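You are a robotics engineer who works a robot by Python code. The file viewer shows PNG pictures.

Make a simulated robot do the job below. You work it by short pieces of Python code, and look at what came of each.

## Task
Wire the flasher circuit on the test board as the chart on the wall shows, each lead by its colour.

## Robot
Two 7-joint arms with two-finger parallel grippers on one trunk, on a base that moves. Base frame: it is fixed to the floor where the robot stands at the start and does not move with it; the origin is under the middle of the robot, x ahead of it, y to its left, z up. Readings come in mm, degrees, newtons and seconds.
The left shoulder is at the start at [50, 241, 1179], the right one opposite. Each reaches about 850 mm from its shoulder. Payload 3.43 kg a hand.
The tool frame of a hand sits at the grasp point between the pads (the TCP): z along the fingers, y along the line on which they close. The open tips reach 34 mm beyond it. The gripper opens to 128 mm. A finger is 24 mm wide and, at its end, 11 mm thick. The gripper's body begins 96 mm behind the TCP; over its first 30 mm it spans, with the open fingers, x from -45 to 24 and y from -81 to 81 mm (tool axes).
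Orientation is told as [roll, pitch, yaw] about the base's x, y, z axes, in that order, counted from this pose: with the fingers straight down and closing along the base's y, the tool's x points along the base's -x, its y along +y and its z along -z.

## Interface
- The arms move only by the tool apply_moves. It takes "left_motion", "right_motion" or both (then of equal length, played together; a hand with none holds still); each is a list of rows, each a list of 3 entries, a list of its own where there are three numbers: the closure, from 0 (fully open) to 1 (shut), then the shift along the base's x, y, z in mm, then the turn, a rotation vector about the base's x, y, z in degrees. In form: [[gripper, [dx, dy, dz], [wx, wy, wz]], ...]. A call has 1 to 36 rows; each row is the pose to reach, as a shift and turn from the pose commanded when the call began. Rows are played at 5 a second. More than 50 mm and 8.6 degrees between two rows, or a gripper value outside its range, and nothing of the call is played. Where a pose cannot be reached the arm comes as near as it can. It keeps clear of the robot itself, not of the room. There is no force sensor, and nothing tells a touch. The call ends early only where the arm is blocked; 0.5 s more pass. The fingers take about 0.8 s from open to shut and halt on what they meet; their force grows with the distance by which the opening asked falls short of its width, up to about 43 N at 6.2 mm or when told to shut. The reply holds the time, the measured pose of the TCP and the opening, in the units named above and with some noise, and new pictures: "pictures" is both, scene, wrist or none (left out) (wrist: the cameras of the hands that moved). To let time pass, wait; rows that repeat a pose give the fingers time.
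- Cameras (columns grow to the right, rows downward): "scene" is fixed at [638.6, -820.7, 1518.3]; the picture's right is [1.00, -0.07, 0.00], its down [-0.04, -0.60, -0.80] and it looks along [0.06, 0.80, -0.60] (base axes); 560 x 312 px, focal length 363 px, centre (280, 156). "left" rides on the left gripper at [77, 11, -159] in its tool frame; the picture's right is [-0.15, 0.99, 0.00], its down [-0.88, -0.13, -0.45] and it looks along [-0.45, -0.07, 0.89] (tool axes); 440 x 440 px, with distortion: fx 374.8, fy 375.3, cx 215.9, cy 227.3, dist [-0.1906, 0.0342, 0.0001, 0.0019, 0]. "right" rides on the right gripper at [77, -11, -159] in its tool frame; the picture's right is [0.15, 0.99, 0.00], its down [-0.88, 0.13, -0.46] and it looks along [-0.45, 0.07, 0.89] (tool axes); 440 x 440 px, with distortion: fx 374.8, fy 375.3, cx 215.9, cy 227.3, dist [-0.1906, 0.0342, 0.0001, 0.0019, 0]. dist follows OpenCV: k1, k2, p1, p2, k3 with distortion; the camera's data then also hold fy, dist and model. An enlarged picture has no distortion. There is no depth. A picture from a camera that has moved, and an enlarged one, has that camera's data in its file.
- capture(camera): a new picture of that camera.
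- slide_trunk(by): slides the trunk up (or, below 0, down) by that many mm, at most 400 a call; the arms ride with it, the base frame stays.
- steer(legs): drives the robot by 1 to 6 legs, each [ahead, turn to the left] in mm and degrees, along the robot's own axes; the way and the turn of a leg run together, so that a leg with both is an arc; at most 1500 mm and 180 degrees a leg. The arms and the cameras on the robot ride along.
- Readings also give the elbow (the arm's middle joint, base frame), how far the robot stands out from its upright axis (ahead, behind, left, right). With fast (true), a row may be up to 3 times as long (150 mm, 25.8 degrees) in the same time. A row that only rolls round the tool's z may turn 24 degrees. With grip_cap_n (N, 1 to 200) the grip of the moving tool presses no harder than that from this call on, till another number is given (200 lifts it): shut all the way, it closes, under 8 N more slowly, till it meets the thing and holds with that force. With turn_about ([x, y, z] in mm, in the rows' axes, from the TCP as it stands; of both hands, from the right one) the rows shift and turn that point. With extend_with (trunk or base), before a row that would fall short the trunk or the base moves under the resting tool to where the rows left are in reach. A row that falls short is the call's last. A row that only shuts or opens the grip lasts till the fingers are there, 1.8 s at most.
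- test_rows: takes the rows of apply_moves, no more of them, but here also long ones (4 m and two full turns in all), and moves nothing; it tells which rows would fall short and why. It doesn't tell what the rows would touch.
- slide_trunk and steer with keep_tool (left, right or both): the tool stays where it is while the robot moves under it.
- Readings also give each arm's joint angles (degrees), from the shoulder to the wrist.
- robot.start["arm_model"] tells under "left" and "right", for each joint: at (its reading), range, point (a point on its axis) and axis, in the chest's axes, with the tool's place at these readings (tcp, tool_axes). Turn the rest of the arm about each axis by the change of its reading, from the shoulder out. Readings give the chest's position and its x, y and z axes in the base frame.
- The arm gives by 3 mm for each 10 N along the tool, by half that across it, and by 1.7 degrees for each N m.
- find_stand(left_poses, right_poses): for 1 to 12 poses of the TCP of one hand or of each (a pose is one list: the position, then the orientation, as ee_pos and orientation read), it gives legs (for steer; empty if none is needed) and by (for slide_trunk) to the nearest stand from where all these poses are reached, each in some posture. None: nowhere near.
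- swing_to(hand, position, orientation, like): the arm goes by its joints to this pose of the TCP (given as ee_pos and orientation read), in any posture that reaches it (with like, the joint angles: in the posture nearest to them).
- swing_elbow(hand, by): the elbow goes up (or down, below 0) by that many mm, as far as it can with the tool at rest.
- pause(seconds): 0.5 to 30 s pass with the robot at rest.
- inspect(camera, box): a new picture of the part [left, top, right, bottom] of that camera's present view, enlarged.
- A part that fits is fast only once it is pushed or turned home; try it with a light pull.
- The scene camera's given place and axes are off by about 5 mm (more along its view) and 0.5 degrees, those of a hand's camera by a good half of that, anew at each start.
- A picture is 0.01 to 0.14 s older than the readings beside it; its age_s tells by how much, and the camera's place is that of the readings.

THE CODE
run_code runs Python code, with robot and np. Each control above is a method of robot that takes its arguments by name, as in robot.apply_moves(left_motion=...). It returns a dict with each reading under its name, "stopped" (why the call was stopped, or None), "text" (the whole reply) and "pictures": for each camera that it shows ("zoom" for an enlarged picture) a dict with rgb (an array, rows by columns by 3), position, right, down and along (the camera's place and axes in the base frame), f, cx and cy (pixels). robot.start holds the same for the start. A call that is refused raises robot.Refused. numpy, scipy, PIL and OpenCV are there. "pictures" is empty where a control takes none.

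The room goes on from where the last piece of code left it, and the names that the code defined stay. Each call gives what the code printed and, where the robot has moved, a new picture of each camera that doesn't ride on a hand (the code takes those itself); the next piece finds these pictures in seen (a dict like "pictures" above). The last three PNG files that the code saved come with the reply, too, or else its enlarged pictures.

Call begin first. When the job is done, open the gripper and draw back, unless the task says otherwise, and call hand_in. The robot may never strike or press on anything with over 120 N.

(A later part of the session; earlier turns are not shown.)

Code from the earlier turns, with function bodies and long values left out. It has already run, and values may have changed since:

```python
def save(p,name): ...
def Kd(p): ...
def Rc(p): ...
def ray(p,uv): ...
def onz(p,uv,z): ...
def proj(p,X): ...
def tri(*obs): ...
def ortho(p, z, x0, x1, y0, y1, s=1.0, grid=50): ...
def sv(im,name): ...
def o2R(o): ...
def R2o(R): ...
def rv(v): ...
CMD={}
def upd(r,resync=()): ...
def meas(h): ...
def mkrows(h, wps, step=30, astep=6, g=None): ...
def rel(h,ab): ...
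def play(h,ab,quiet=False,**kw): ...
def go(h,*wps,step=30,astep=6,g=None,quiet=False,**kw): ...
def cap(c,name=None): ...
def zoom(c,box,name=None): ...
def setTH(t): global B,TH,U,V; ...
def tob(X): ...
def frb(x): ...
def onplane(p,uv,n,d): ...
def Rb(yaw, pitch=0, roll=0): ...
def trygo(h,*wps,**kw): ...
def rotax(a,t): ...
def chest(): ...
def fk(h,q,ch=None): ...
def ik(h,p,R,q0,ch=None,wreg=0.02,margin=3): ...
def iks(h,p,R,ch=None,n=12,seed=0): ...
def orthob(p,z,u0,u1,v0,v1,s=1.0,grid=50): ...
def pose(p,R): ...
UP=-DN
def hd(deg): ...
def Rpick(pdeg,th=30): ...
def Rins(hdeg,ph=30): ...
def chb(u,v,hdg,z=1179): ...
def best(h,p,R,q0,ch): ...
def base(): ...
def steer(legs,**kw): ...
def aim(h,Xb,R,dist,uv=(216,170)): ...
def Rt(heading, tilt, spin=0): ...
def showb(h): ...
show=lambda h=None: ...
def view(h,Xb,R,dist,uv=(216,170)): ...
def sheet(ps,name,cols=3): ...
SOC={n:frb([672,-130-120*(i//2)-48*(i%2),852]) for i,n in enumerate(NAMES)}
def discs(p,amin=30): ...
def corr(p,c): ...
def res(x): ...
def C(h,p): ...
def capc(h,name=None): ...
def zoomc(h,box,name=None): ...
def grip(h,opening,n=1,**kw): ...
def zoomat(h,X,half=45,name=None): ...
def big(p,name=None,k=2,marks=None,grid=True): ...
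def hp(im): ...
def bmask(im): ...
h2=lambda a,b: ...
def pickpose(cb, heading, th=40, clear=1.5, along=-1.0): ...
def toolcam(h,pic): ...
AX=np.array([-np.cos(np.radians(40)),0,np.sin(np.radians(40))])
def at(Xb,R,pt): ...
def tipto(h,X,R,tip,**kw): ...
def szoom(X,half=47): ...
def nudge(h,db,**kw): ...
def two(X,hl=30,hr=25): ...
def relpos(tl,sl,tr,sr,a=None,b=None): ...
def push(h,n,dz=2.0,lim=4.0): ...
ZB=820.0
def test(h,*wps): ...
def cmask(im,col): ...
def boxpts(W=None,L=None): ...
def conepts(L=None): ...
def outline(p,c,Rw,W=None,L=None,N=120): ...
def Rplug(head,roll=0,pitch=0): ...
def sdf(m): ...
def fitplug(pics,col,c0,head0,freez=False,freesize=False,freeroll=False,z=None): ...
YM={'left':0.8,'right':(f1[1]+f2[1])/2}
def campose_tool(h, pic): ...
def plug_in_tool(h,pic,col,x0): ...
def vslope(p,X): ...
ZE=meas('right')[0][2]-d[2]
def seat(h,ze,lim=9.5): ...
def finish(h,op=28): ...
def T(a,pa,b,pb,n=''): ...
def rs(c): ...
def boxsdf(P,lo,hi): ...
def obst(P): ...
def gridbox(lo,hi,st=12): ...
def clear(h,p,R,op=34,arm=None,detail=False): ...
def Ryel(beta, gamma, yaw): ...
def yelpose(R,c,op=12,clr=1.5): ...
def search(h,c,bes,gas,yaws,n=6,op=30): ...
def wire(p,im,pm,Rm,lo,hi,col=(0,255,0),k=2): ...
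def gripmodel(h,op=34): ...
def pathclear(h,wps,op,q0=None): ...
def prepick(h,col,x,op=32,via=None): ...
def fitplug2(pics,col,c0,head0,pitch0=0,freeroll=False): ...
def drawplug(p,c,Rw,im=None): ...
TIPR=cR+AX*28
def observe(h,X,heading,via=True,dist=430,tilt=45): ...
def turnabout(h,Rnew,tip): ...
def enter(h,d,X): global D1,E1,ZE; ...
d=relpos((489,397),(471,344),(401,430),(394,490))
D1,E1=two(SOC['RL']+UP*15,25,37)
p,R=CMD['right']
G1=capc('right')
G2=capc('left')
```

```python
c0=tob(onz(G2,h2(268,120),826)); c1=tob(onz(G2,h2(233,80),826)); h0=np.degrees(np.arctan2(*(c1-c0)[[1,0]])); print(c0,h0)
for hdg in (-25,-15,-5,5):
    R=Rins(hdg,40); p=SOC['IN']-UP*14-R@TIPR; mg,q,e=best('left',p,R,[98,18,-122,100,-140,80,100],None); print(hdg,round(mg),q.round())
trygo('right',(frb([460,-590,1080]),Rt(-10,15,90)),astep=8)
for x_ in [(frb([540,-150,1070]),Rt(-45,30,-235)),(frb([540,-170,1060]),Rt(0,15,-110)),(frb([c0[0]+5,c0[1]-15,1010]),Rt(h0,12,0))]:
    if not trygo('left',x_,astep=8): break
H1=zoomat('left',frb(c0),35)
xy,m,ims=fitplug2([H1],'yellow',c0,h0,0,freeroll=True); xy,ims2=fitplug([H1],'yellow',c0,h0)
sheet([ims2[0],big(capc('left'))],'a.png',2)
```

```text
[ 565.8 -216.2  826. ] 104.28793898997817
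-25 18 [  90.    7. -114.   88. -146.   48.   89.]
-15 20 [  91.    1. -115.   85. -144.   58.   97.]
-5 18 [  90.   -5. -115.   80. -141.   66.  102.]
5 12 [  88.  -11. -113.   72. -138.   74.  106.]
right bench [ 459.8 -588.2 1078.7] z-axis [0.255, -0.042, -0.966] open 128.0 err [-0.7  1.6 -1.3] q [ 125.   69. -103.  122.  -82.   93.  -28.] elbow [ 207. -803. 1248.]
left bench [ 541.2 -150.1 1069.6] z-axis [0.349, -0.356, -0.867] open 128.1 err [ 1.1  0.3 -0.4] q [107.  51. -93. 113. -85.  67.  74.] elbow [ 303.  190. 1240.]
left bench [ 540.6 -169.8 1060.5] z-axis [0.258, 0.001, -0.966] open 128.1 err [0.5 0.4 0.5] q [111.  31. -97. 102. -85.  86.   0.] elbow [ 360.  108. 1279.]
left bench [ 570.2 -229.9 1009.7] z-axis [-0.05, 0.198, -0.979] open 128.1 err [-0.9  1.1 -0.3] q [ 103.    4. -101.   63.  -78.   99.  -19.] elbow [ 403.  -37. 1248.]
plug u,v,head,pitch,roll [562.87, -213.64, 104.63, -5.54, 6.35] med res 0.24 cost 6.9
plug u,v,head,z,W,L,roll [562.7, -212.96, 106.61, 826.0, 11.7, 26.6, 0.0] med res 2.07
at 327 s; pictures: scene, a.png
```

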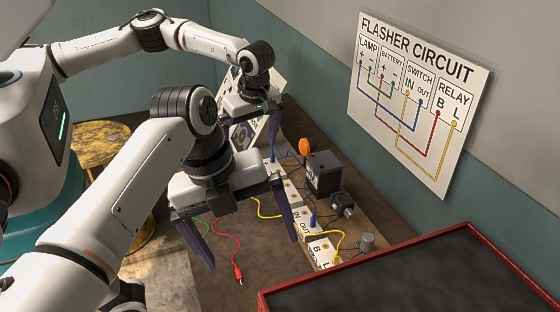

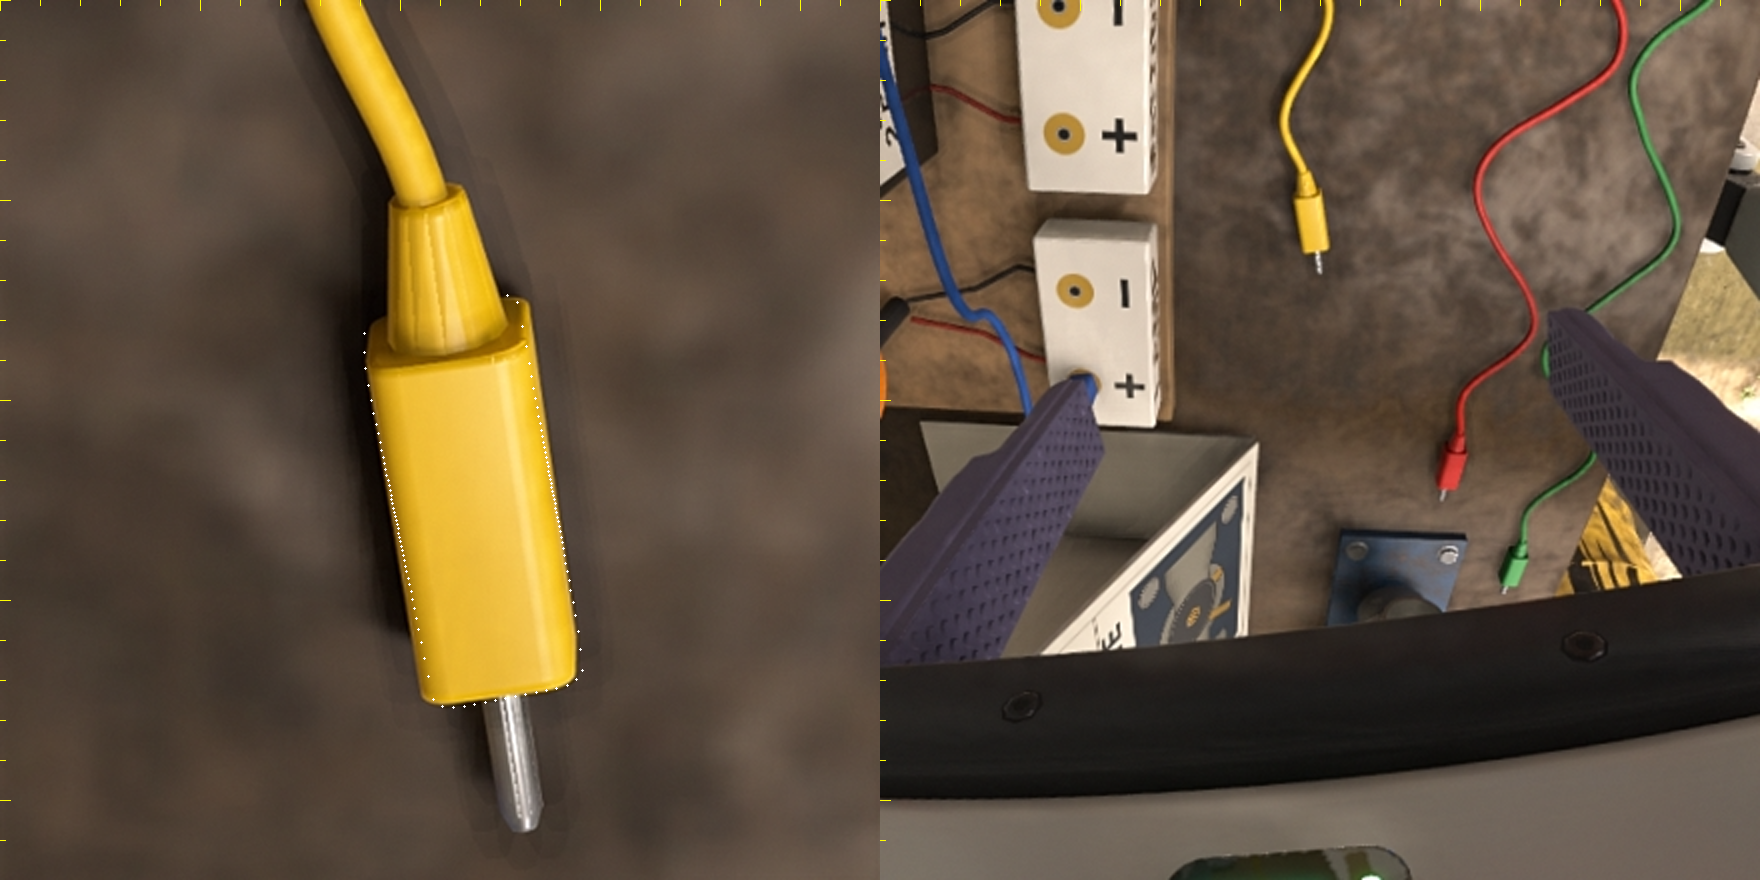

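```python
r=steer([[0,-15]],keep_tool='left')
xy=np.array([562.9,-213.6,104.6])
pp,Rp=pickpose(xy[:2],xy[2],along=-10,clear=1.5)
grip('left',32,quiet=True)
w=[(pp+UP*90,Rpick(xy[2],32)),(pp+UP*22,Rp)]
pathclear('left',w+[(pp,Rp)],32)
trygo('left',*w,step=20)
H2=zoomat('left',frb([xy[0],xy[1],830]),50)
x2,m2,i2=fitplug2([H2],'yellow',xy,xy[2],0,freeroll=True)
x3,m3,i3=fitplug2([H1,H2],'yellow',xy,xy[2],0,freeroll=True)
sheet([i2[0],i3[0]],'a.png',2)
```

```text
stopped None base [  49.6 -280.3  -14.8] stands [578.0, 280.0, 439.0, 589.0]
{'blocks': (24, [569.0, -236.0, 855.0]), 'board': (25, [569.0, -236.0, 855.0]), 'batt': (59, [569.0, -236.0, 855.0])} q [  86.    1. -117.   50.  -84.  106.  -13.] e 0.0
left bench [ 568.  -237.3  876.2] z-axis [-0.162, 0.623, -0.765] open 31.7 err [-0.  -1.9 -1.1] q [  90.    2. -119.   53.  -81.  106.  -13.] elbow [ 463. -144. 1169.]
plug u,v,head,pitch,roll [562.46, -213.82, 104.64, -1.85, 6.09] med res 0.3 cost 20.7
plug u,v,head,pitch,roll [562.61, -213.14, 104.93, -0.29, 7.05] med res 1.31 cost 113.0
at 333 s; pictures: scene, a.png
```

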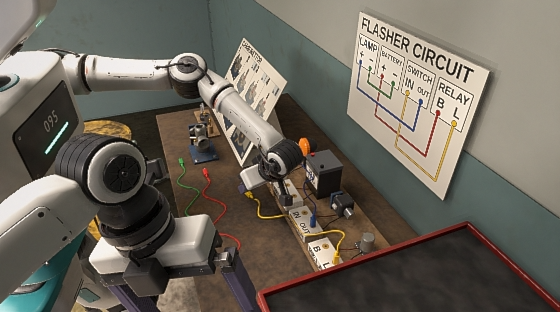

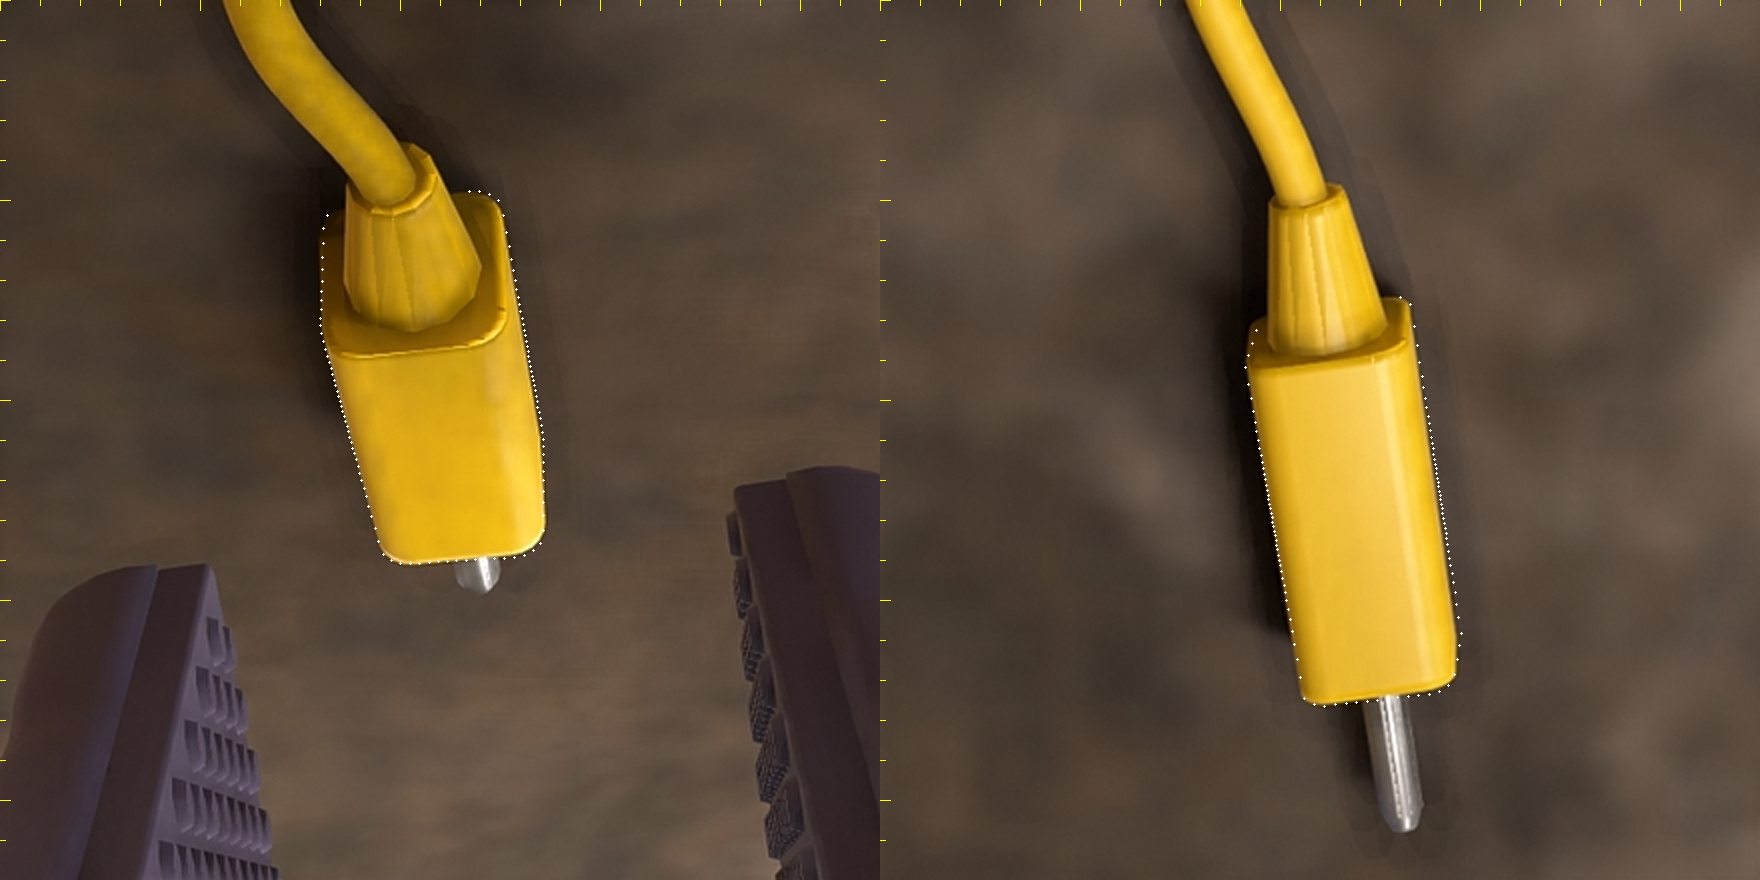

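```python
CSTD=np.array([1.6,0,37.2])
def plug_tool2(h,pic,col,x0):
    x,(cw,Rw),ims=fitplug2([pic],col,x0,x0[2],0,freeroll=True); pt,Rt_=campose_tool(h,pic)
    c=Rt_.T@(cw-pt); ax=Rt_.T@Rw[:,0]
    print('in tool: cen',c,'axis',np.round(ax,3).tolist(),'corner along %.1f'%((np.array([12,0,34])-c)@ax),'corner height %.1f'%((pt+Rt_@np.array([12,0,34]))[2]-ZB))
    return c,ax,x,ims[0]
def descend(h,col,x,pic):
    c,ax,x1,im1=plug_tool2(h,pic,col,x); p,R=CMD[h]
    dv=R@(c-CSTD-np.array([0,YM[h],0])); print('move',tob(dv))
    assert abs(x1[3])<4 and np.linalg.norm(dv[:2])<8 and -27<dv[2]<-17
    dv[2]=max(dv[2],-22.5)
    go(h,(p+dv+UP*6,R),(p+dv,R),step=5)
    F=zoomat(h,frb([x[0],x[1],826]),50); c,ax,x2,im2=plug_tool2(h,F,col,x)
    return c,ax,im2
cL,axL,im=descend('left','yellow',xy,H2)
grip('left',0)
H3=zoomat('left',frb([xy[0],xy[1],826]),50); sheet([im,big(H3)],'a.png',2)
```

```text
plug u,v,head,pitch,roll [562.46, -213.82, 104.64, -1.85, 6.09] med res 0.3 cost 20.7
in tool: cen [14.5 -0.7 53.3] axis [-0.786, 0.003, 0.619] corner along -10.0 corner height 23.2
move [  1.4   0.8 -20.6]
left bench [ 568.7 -234.   855.7] z-axis [-0.159, 0.623, -0.766] open 31.7 err [-1.4  0.3 -0.9] q [  87.    1. -120.   51.  -82.  105.  -14.] elbow [ 457. -150. 1154.]
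plug u,v,head,pitch,roll [565.18, -217.46, 104.38, 0.86, 3.57] med res 0.39 cost 22.9
in tool: cen [ 3.   0.4 34.2] axis [-0.759, 0.001, 0.652] corner along -6.9 corner height 0.9
left bench [ 568.7 -234.   855.8] z-axis [-0.159, 0.623, -0.766] open 10.4 err [-1.4  0.3 -0.8] q [  87.    1. -120.   51.  -82.  105.  -14.] elbow [ 457. -150. 1154.]
at 335 s; pictures: scene, a.png
```

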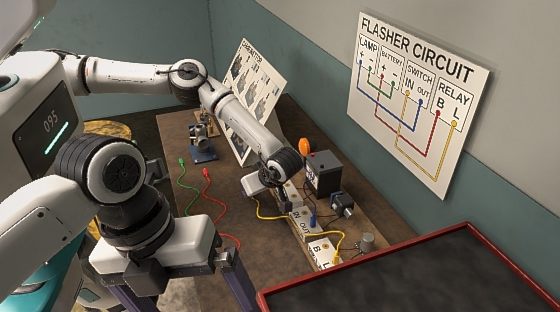

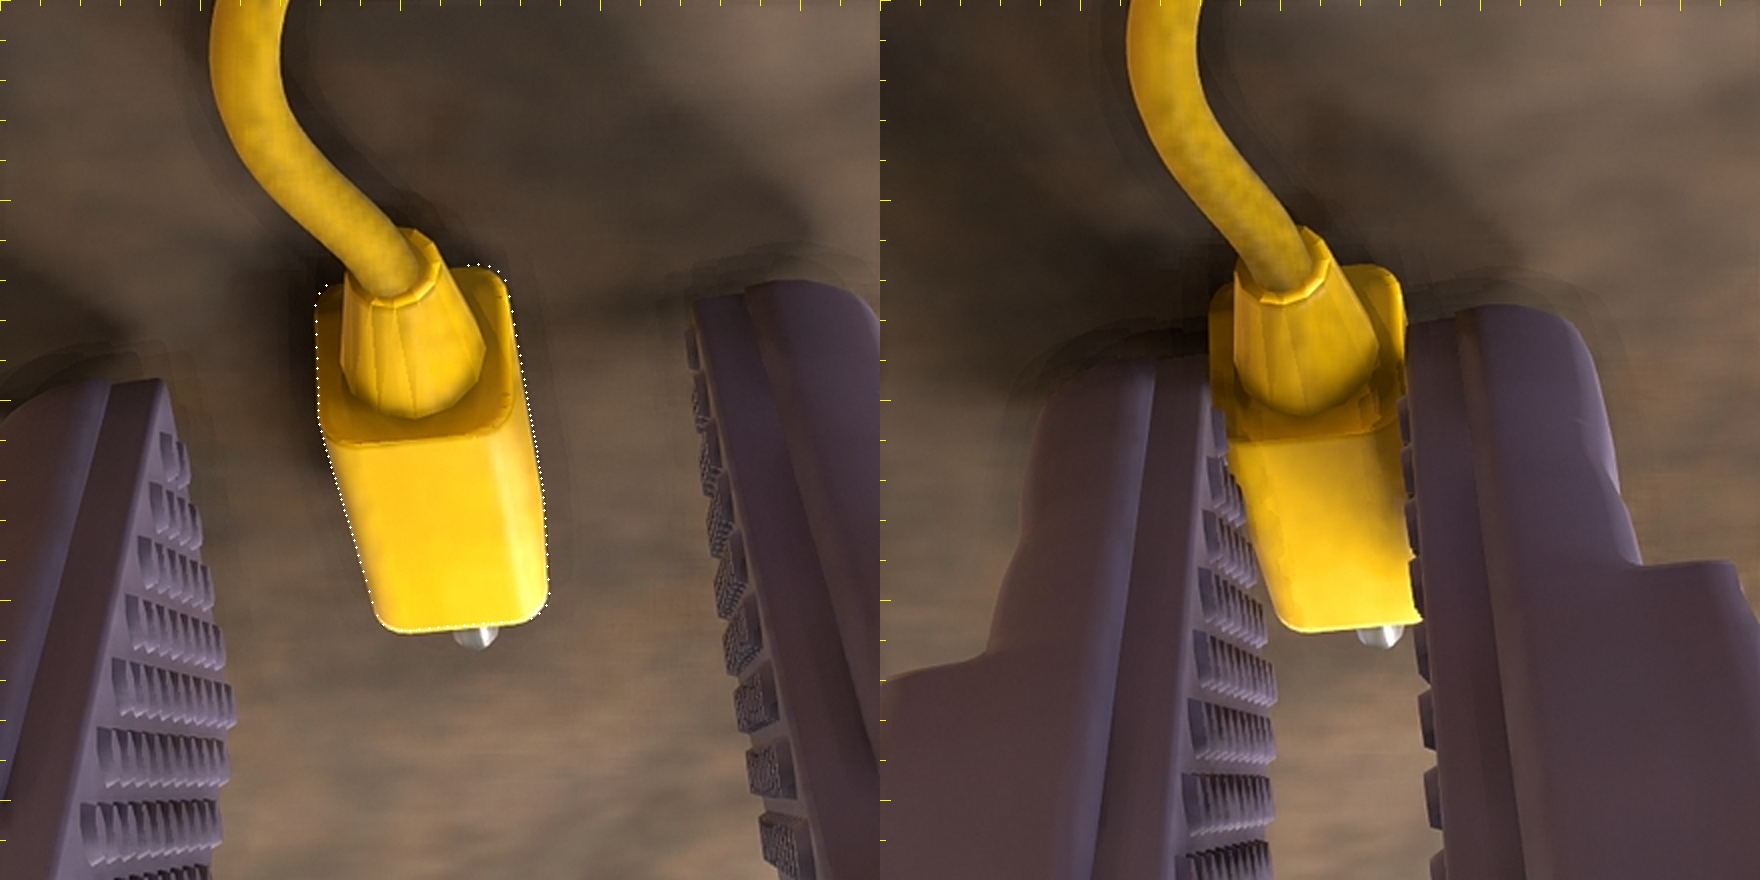

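```python
cL=np.array([2.4,0.6,35.5]); TIPL=cL+AX*28
Ri=Rins(-12,40)
w=[at([565,-218,855],Rp,cL),at([568,-225,905],Rpick(100,36),cL),at([585,-250,925],Rt(45,25,-90),cL),at([600,-300,935],Rt(-5,38,180),cL),at([630,-355,935],Ri,cL)]
pathclear('left',w,12)
trygo('left',*w,step=12,astep=6)
big(capc('left'),'a.png'); big(szoom(frb([660,-400,900]),75),'b.png');
```

```text
{'batt': (60, [570.0, -236.0, 870.0]), 'board': (41, [570.0, -236.0, 870.0]), 'blocks': (35, [570.0, -236.0, 870.0])} q [ 100.   22. -114.  112. -141.   77.  108.] e 0.0
left bench [ 602.9 -350.1  955.7] z-axis [0.749, -0.161, -0.643] open 10.4 err [ 1.3 -1.3 -0.3] q [ 102.   21. -117.  112. -140.   75.  111.] elbow [ 467.  -46. 1234.]
at 342 s; pictures: scene, a.png, b.png
```

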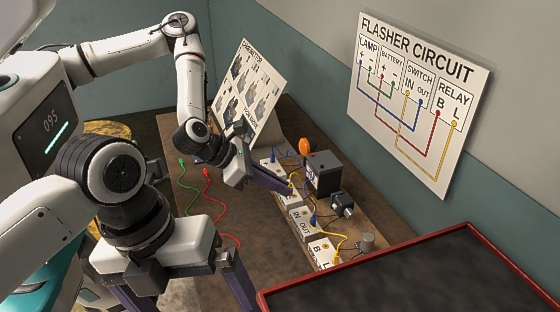

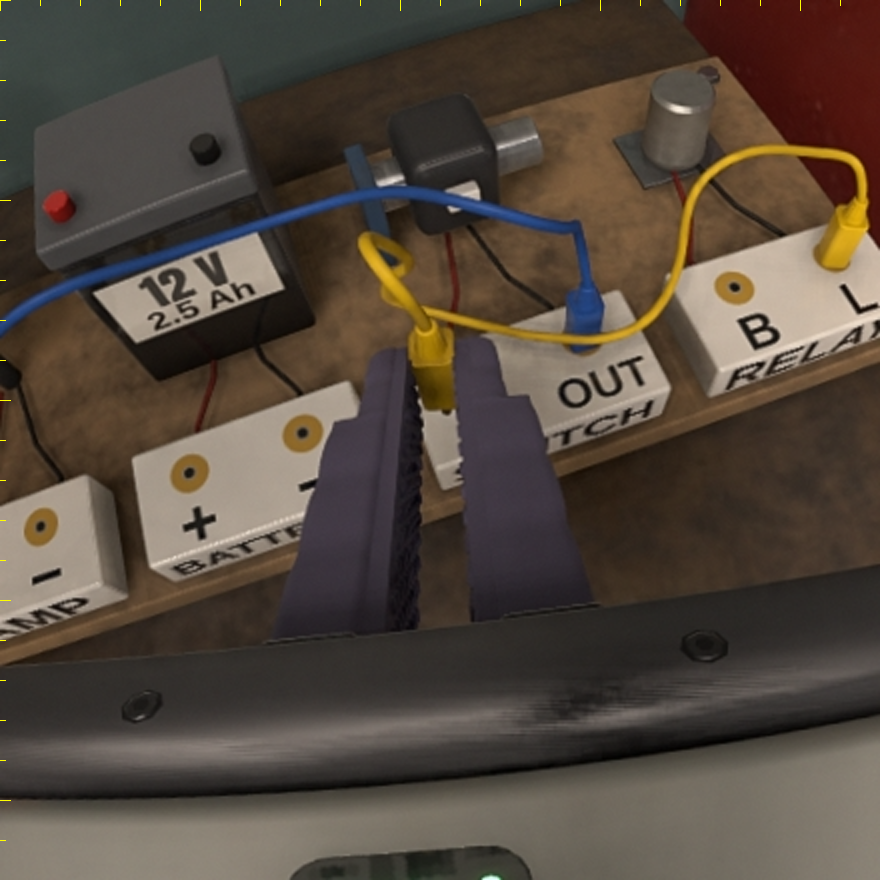

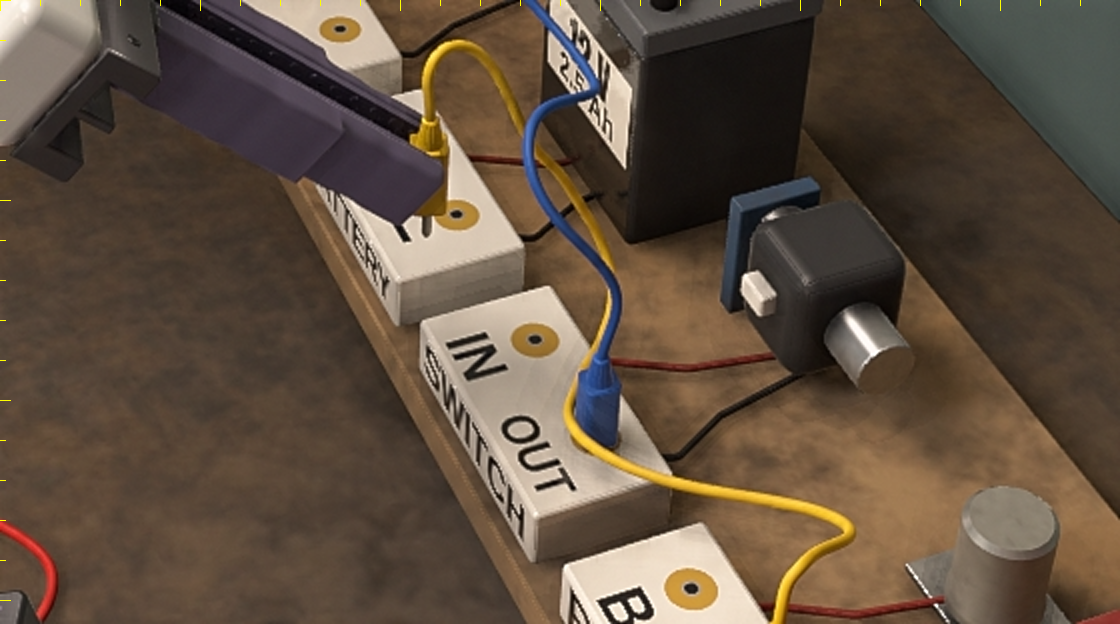

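```python
observe('right',SOC['IN'],62)
tipto('left',SOC['IN']+UP*40,Ri,TIPL,step=10,quiet=True)
tipto('left',SOC['IN']+UP*14,Ri,TIPL,step=8)
D1,E1=two(SOC['IN']+UP*12,30,30)
```

```text
observer at [ 573.3 -556.5 1022.8]
{'cab': (11, [539.0, -595.0, 1047.0])} q [ 104.   44. -111.   80.  -40.   52.  121.] e 0.0
right bench [ 573.  -556.1 1023.3] z-axis [0.333, 0.628, -0.703] open 128.0 err [-0.3  0.2  0.5] q [ 104.   44. -110.   80.  -40.   52.  121.] elbow [ 206. -779. 1229.]
left bench [ 638.2 -365.7  923.1] z-axis [0.75, -0.16, -0.641] open 10.4 err [ 1.  -0.4  0. ] q [  97.   18. -118.  102. -143.   69.  108.] elbow [ 469.  -59. 1206.]
at 352 s; pictures: scene, a.png
```

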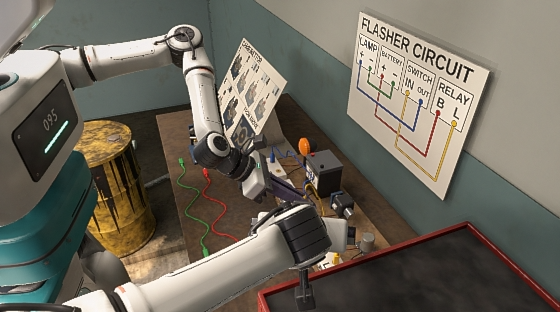

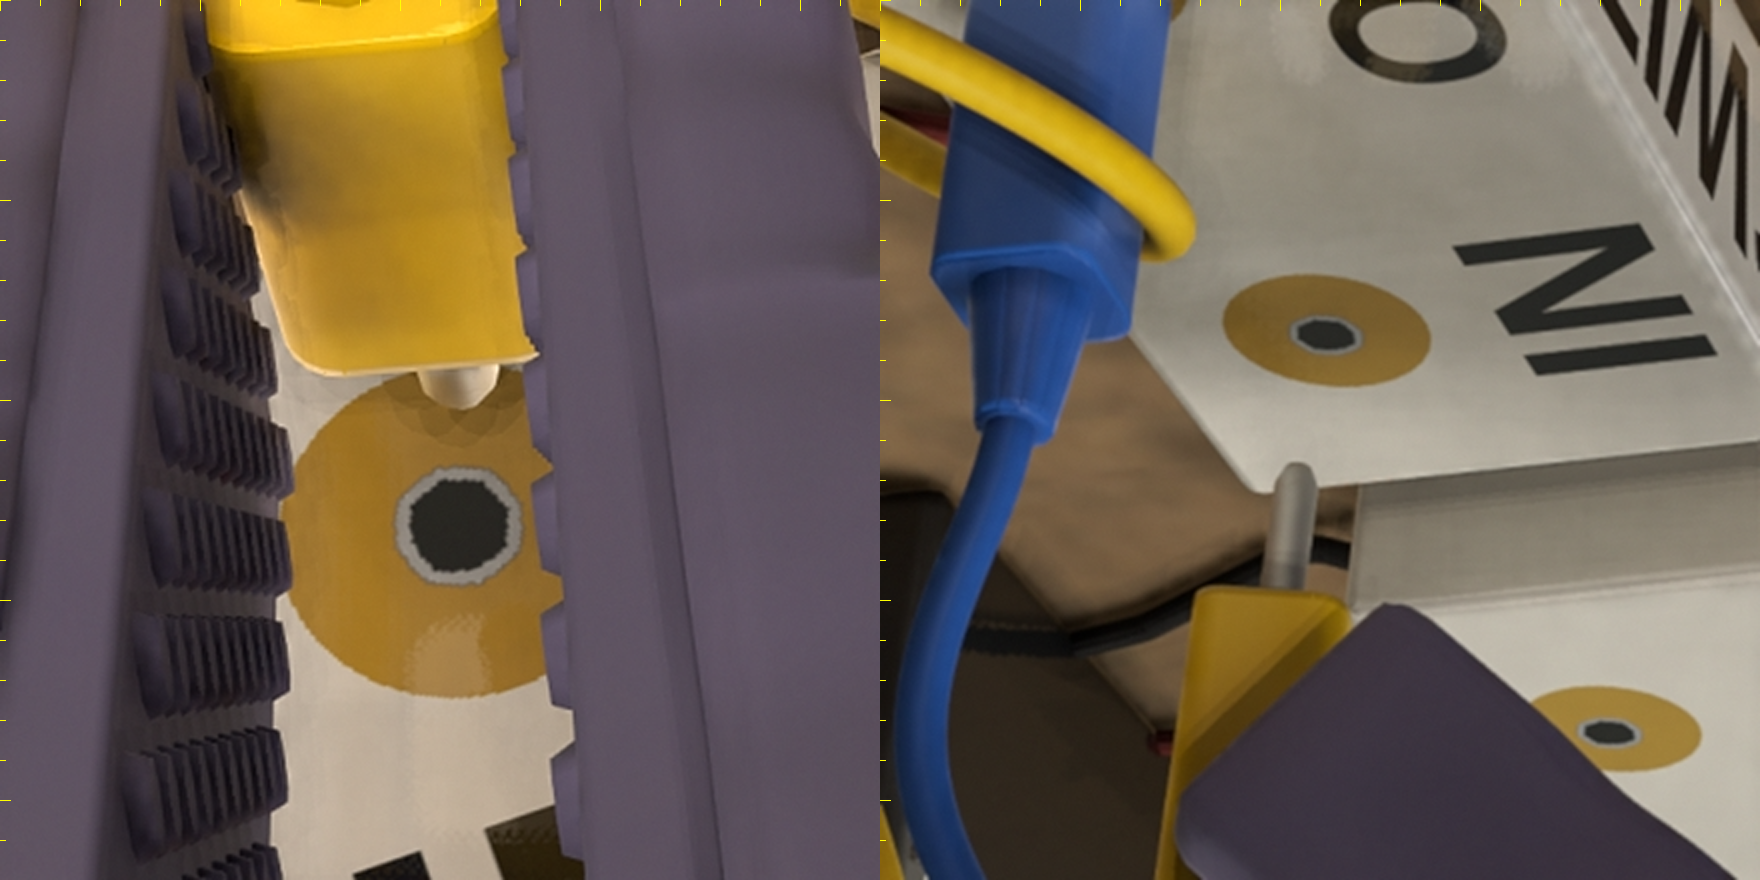

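```python
d=relpos((460,386),(459,525),(417,463),(446,335))
print('vertical slope',vslope(E1,SOC['IN']+UP*14),'pin',(403-416)/(585-480))
nudge('left',[-d[0],-d[1],-d[2]+3.5])
D1,E1=two(SOC['IN']+UP*8,28,28)
```

```text
tip [ 665.2 -372.9  873.5] [0.6 0.6] soc [ 664.6 -371.5  861.5] [0.7 0.7] rel [0.55, -1.46, 12.09]
vertical slope -0.11657367156322826 pin -0.12380952380952381
left bench [ 636.6 -364.8  912.4] z-axis [0.75, -0.162, -0.641] open 10.4 err [ 0.2 -1.2 -2.1] q [  96.   18. -119.  101. -145.   69.  109.] elbow [ 472.  -62. 1206.]
at 353 s; pictures: scene, a.png
```

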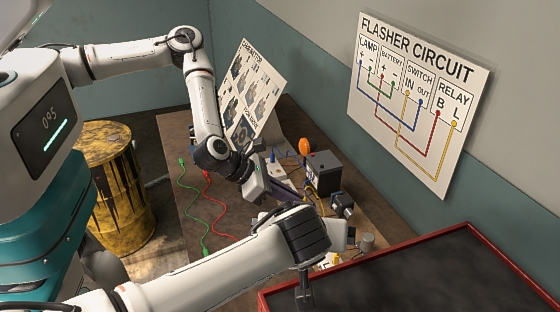

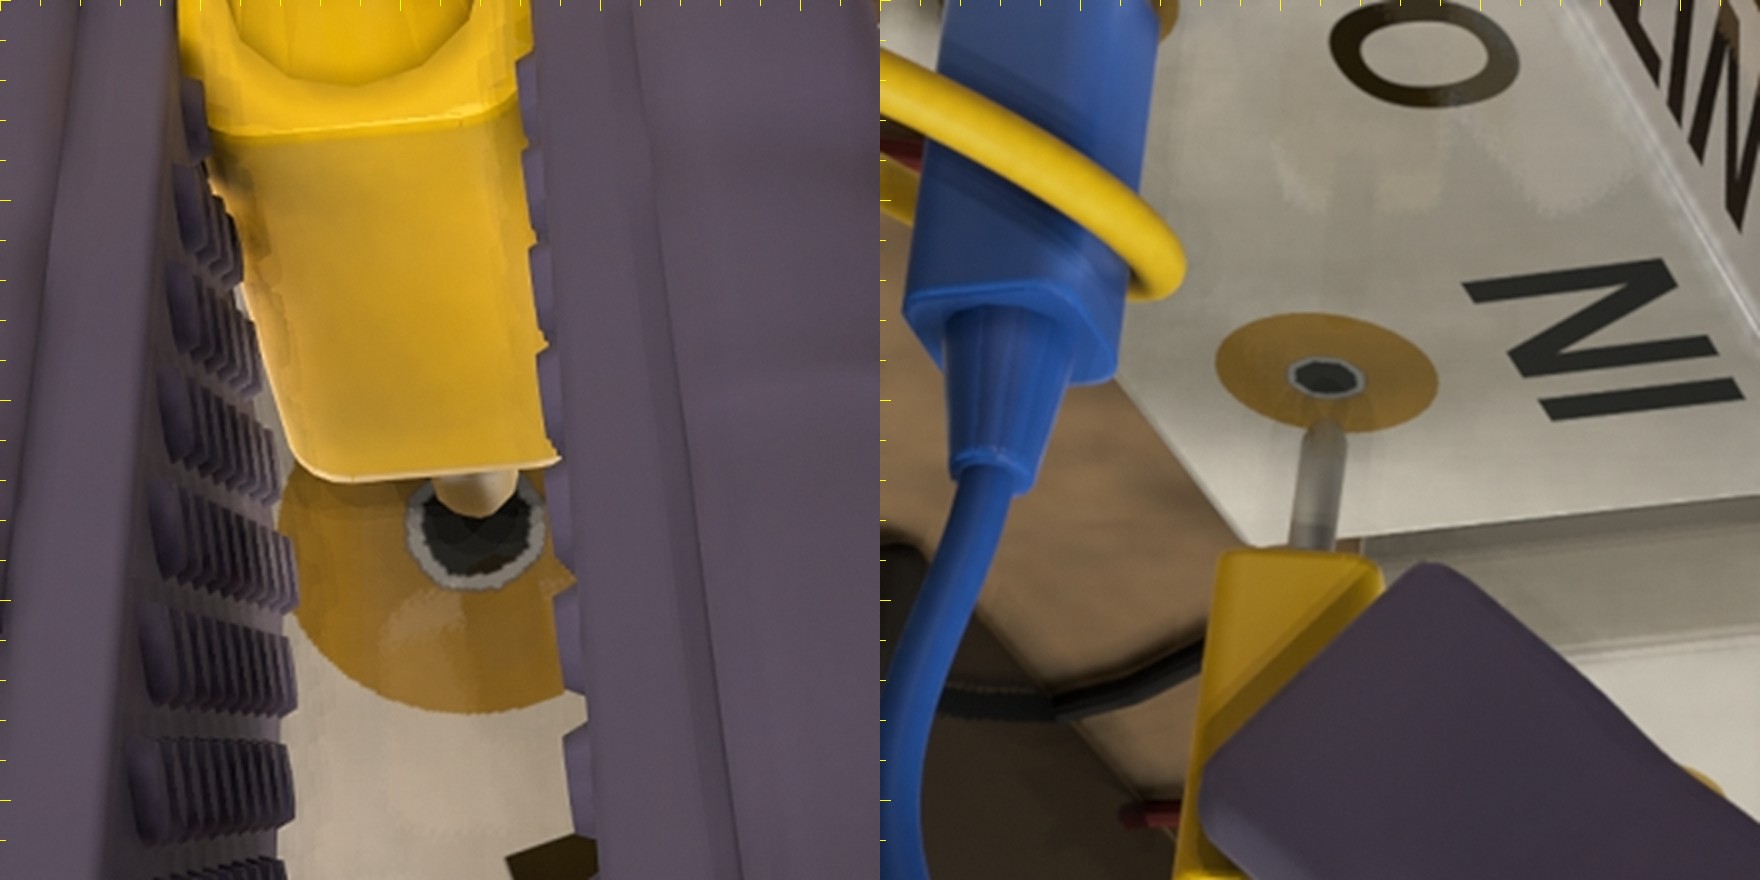

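```python
d=relpos((478,493),(475,526),(446,416),(446,378))
enter('left',d,SOC['IN']); ia=np.hstack([big(D1,k=1),big(E1,k=1)])
if ZE-meas('left')[0][2]>3:
    seat('left',ZE+1.0)
D1,E1=two(SOC['IN']+UP*14,33,30); sv(ia,'b.png')
```

```text
tip [ 664.5 -372.   865.1] [0.1 0.1] soc [ 665.  -371.7  861.7] [0.2 0.2] rel [-0.43, -0.35, 3.46]
cmd z 909.8 meas 909.3 err [-0.7  0.1 -0.5] rot [-0.1 -0.1  0. ] open 10.4
cmd z 907.8 meas 907.6 err [-0.3 -1.8 -0.2] rot [-0.2 -0.2 -0.2] open 10.4
cmd z 905.8 meas 905.6 err [ 0.3 -2.5 -0.2] rot [-0.1 -0.2  0. ] open 10.4
depth 3.34191983723224
depth 5.6 lag -0.0 [-0.6 -1. ] | depth 6.5 lag 0.6 [-1.  -2.4] | depth 7.2 lag 1.4 [-0.4 -2.1] | depth 8.3 lag 1.8 [ 0.2 -2.5] | depth 8.8 lag 2.8 [ 1.  -1.5] | depth 9.0 lag 4.1 [-0.2 -2.1] | depth 9.9 lag 4.7 [-1.1 -2.2] | depth 11.1 lag 5.0 [-0.8 -1.8] | depth 14.8 lag 2.8 [-0.2 -1.7] | depth 15.3 lag 3.8 [-1.1 -2.5] | depth 15.4 lag 5.2 [-1.2 -2.4] | depth 15.5 lag 6.6 [-1.2 -2.4] |
at 360 s; pictures: scene, a.png, b.png
```

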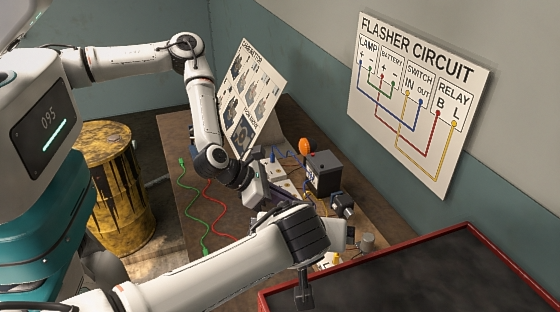

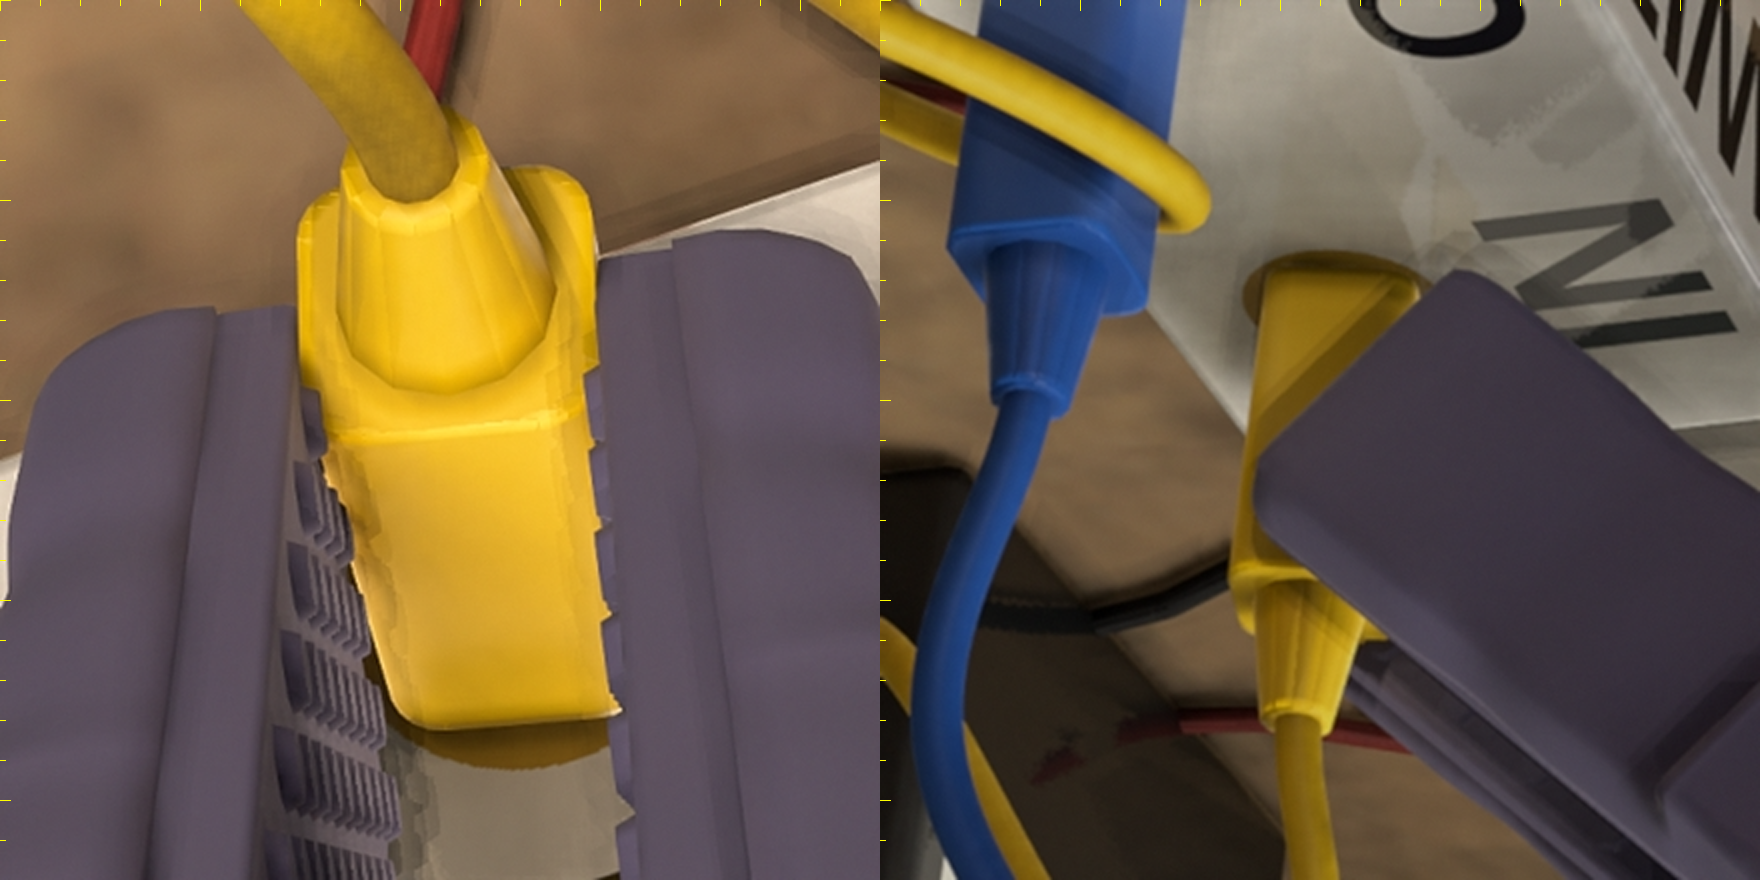

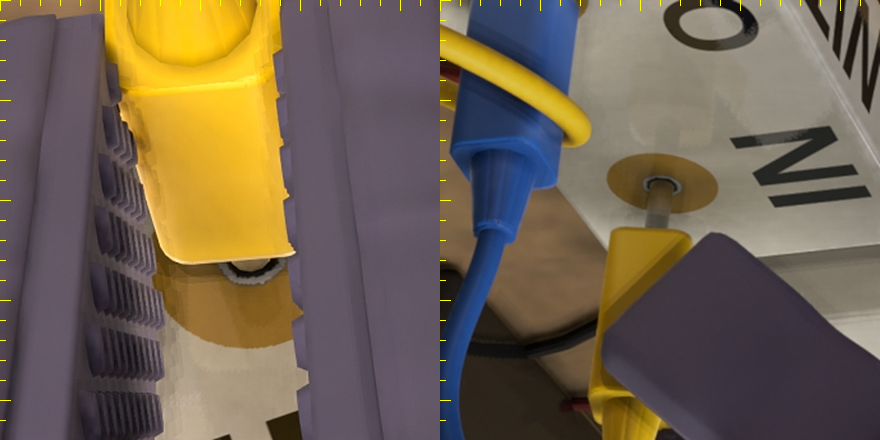

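```python
finish('left')
D1,E1=two(SOC['IN']+UP*15,37,28)
p,R=CMD['left']; go('left',(p+frb([-60,30,70]),R),(frb([520,-230,1040]),R),step=20,quiet=True)
w=[(frb([540,-540,1085]),Rt(60,42,340)),(frb([510,-530,1100]),Rt(40,35,230)),(frb([490,-510,1090]),Rt(0,18,110)),(frb([470,-465,1010]),Rt(-88,12,0))]
pathclear('right',w,128)
for x_ in w:
    if not trygo('right',x_,astep=8,quiet=True): break
H1=zoomat('right',frb([463,-471,826]),40)
xy,m,ims=fitplug2([H1],'red',[463,-471],-92,0,freeroll=True)
sheet([ims[0],big(capc('right'))],'b.png',2)
```

```text
pull 2 mm: tool rose 0.1
left bench [ 603.1 -357.5  923.4] z-axis [0.747, -0.161, -0.645] open 27.6 err [ 0.1 -1.5  0.1] q [  97.   19. -118.  109. -145.   74.  112.] elbow [ 472.  -53. 1210.]
{'cab': (69, [565.0, -552.0, 1038.0])} q [ 112.   15. -107.   93.  -76.   88.  -33.] e 0.0
plug u,v,head,pitch,roll [464.28, -465.04, -91.83, -7.08, -2.75] med res 0.2 cost 7.6
at 376 s; pictures: scene, a.png, b.png
```

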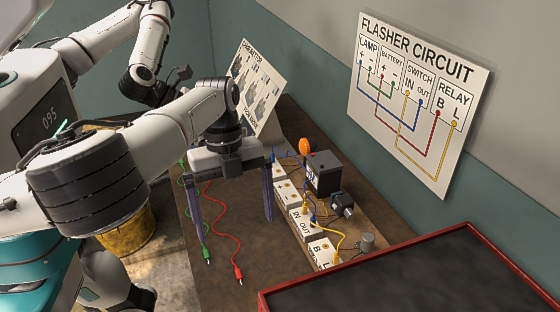

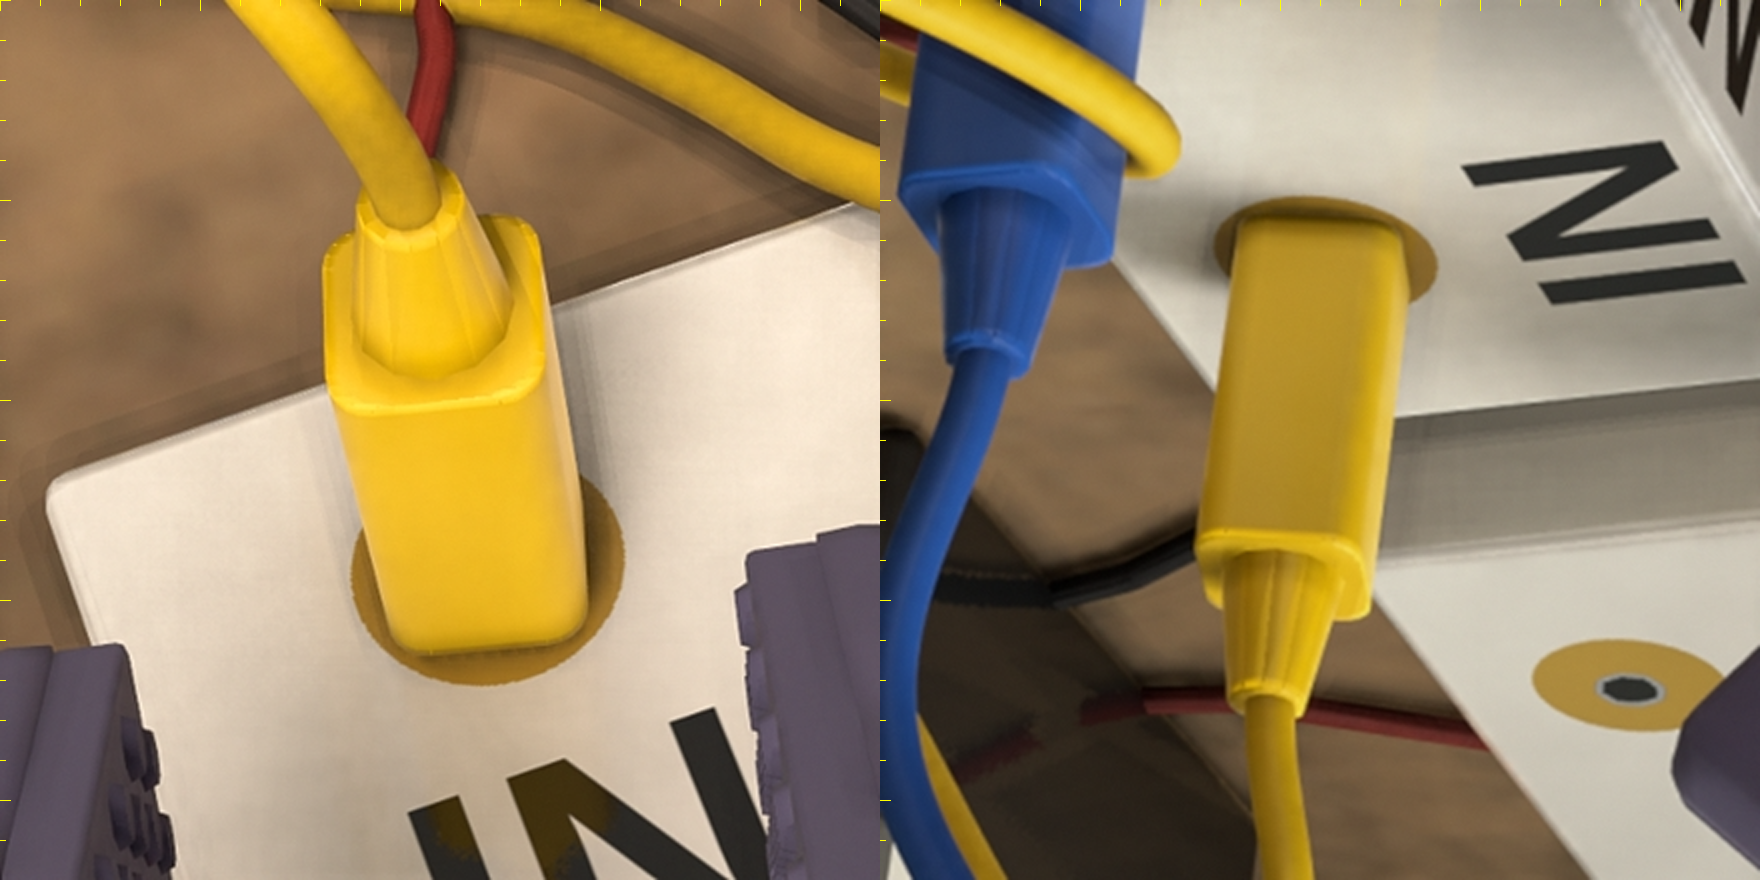

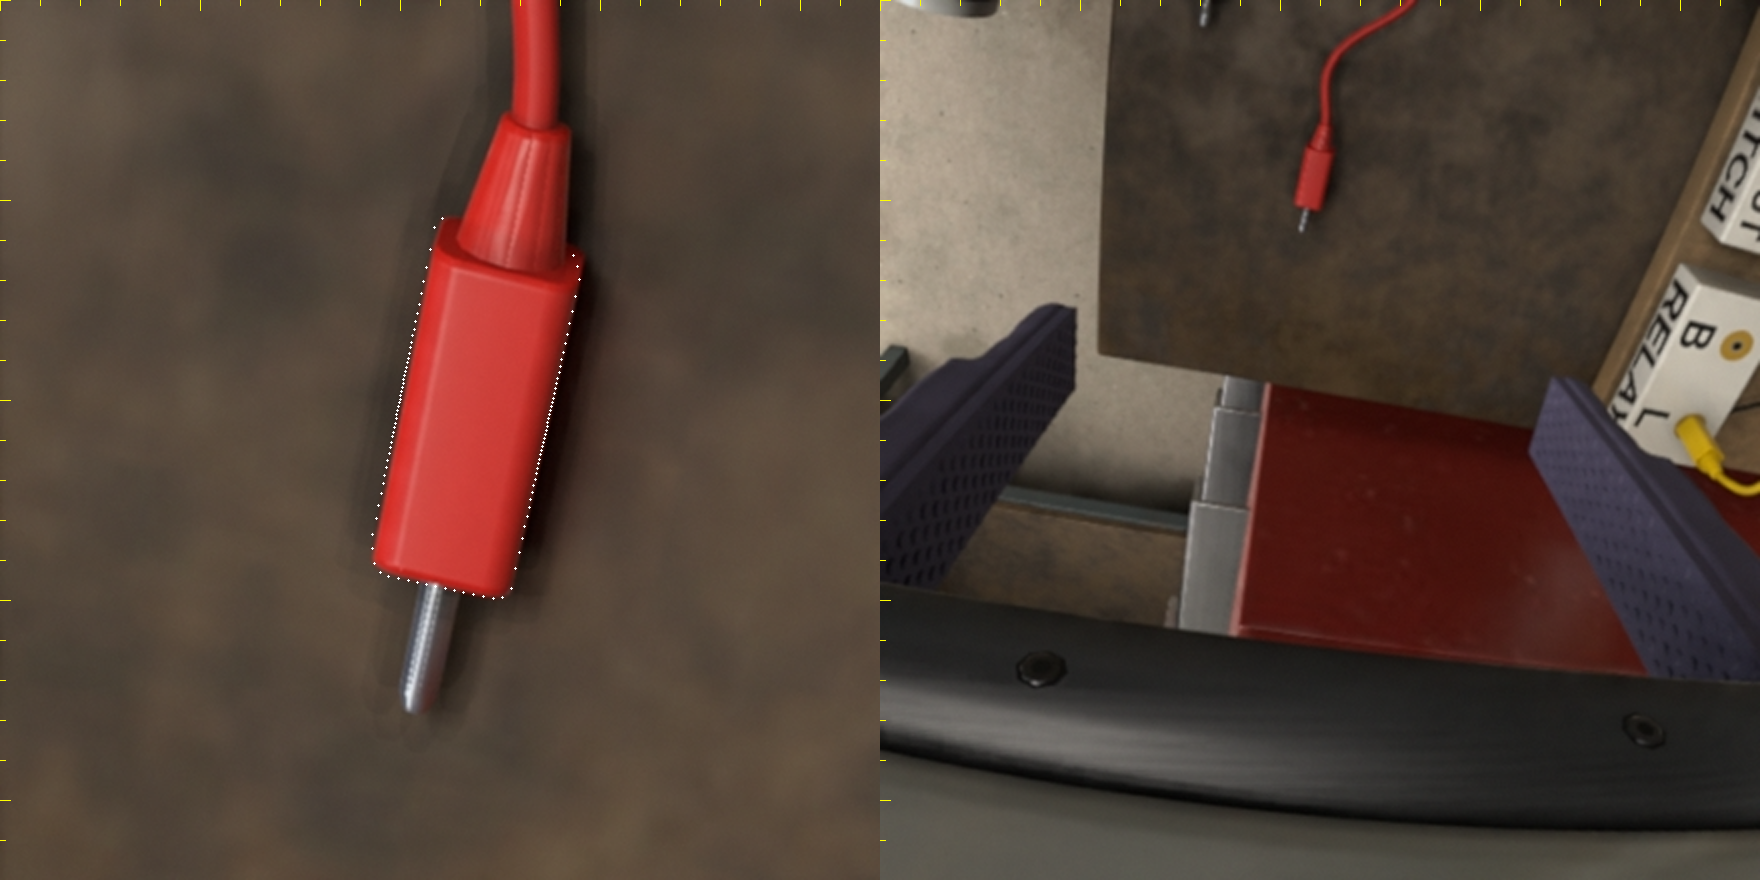

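```python
trygo('left',(frb([500,-20,1120]),Rt(-20,20,-170)),astep=8)
def pick(h,col,xy):
    pp,Rp=pickpose(xy[:2],xy[2],along=-10,clear=1.5)
    grip(h,32,quiet=True)
    w=[(pp+UP*90,Rpick(xy[2],32)),(pp+UP*22,Rp)]
    pathclear(h,w+[(pp,Rp)],32)
    if not trygo(h,*w,step=20): return None
    H2=zoomat(h,frb([xy[0],xy[1],830]),50); big(H2,'a.png')
    c,ax,im=descend(h,col,xy,H2)
    grip(h,0)
    H3=zoomat(h,frb([xy[0],xy[1],826]),50); sheet([im,big(H3)],'a.png',2)
    return c,Rp
out=pick('right','red',xy)
```

```text
NOT DONE: left hand would fall short: row 1, 2, 3, 4 (row 1: joint 4 at its end (1 is at the shoulder); short by 29.0 mm and 4.0 degrees; another posture of the arm reaches the last pose; with extend_with the robot looks for a place from which the rows are in reach)
{} q [  95.  -14. -126.   73.  -87.   94.  -19.] e 0.0
NOT DONE: right hand would fall short: row 4, 5, 6 (row 4: the arm would meet the other arm; short by 14.0 mm and 2.0 degrees; the last pose is in reach with the trunk moved by -150.0 mm; with extend_with the robot looks for a place from which the rows are in reach)
at 377 s; pictures: scene
```

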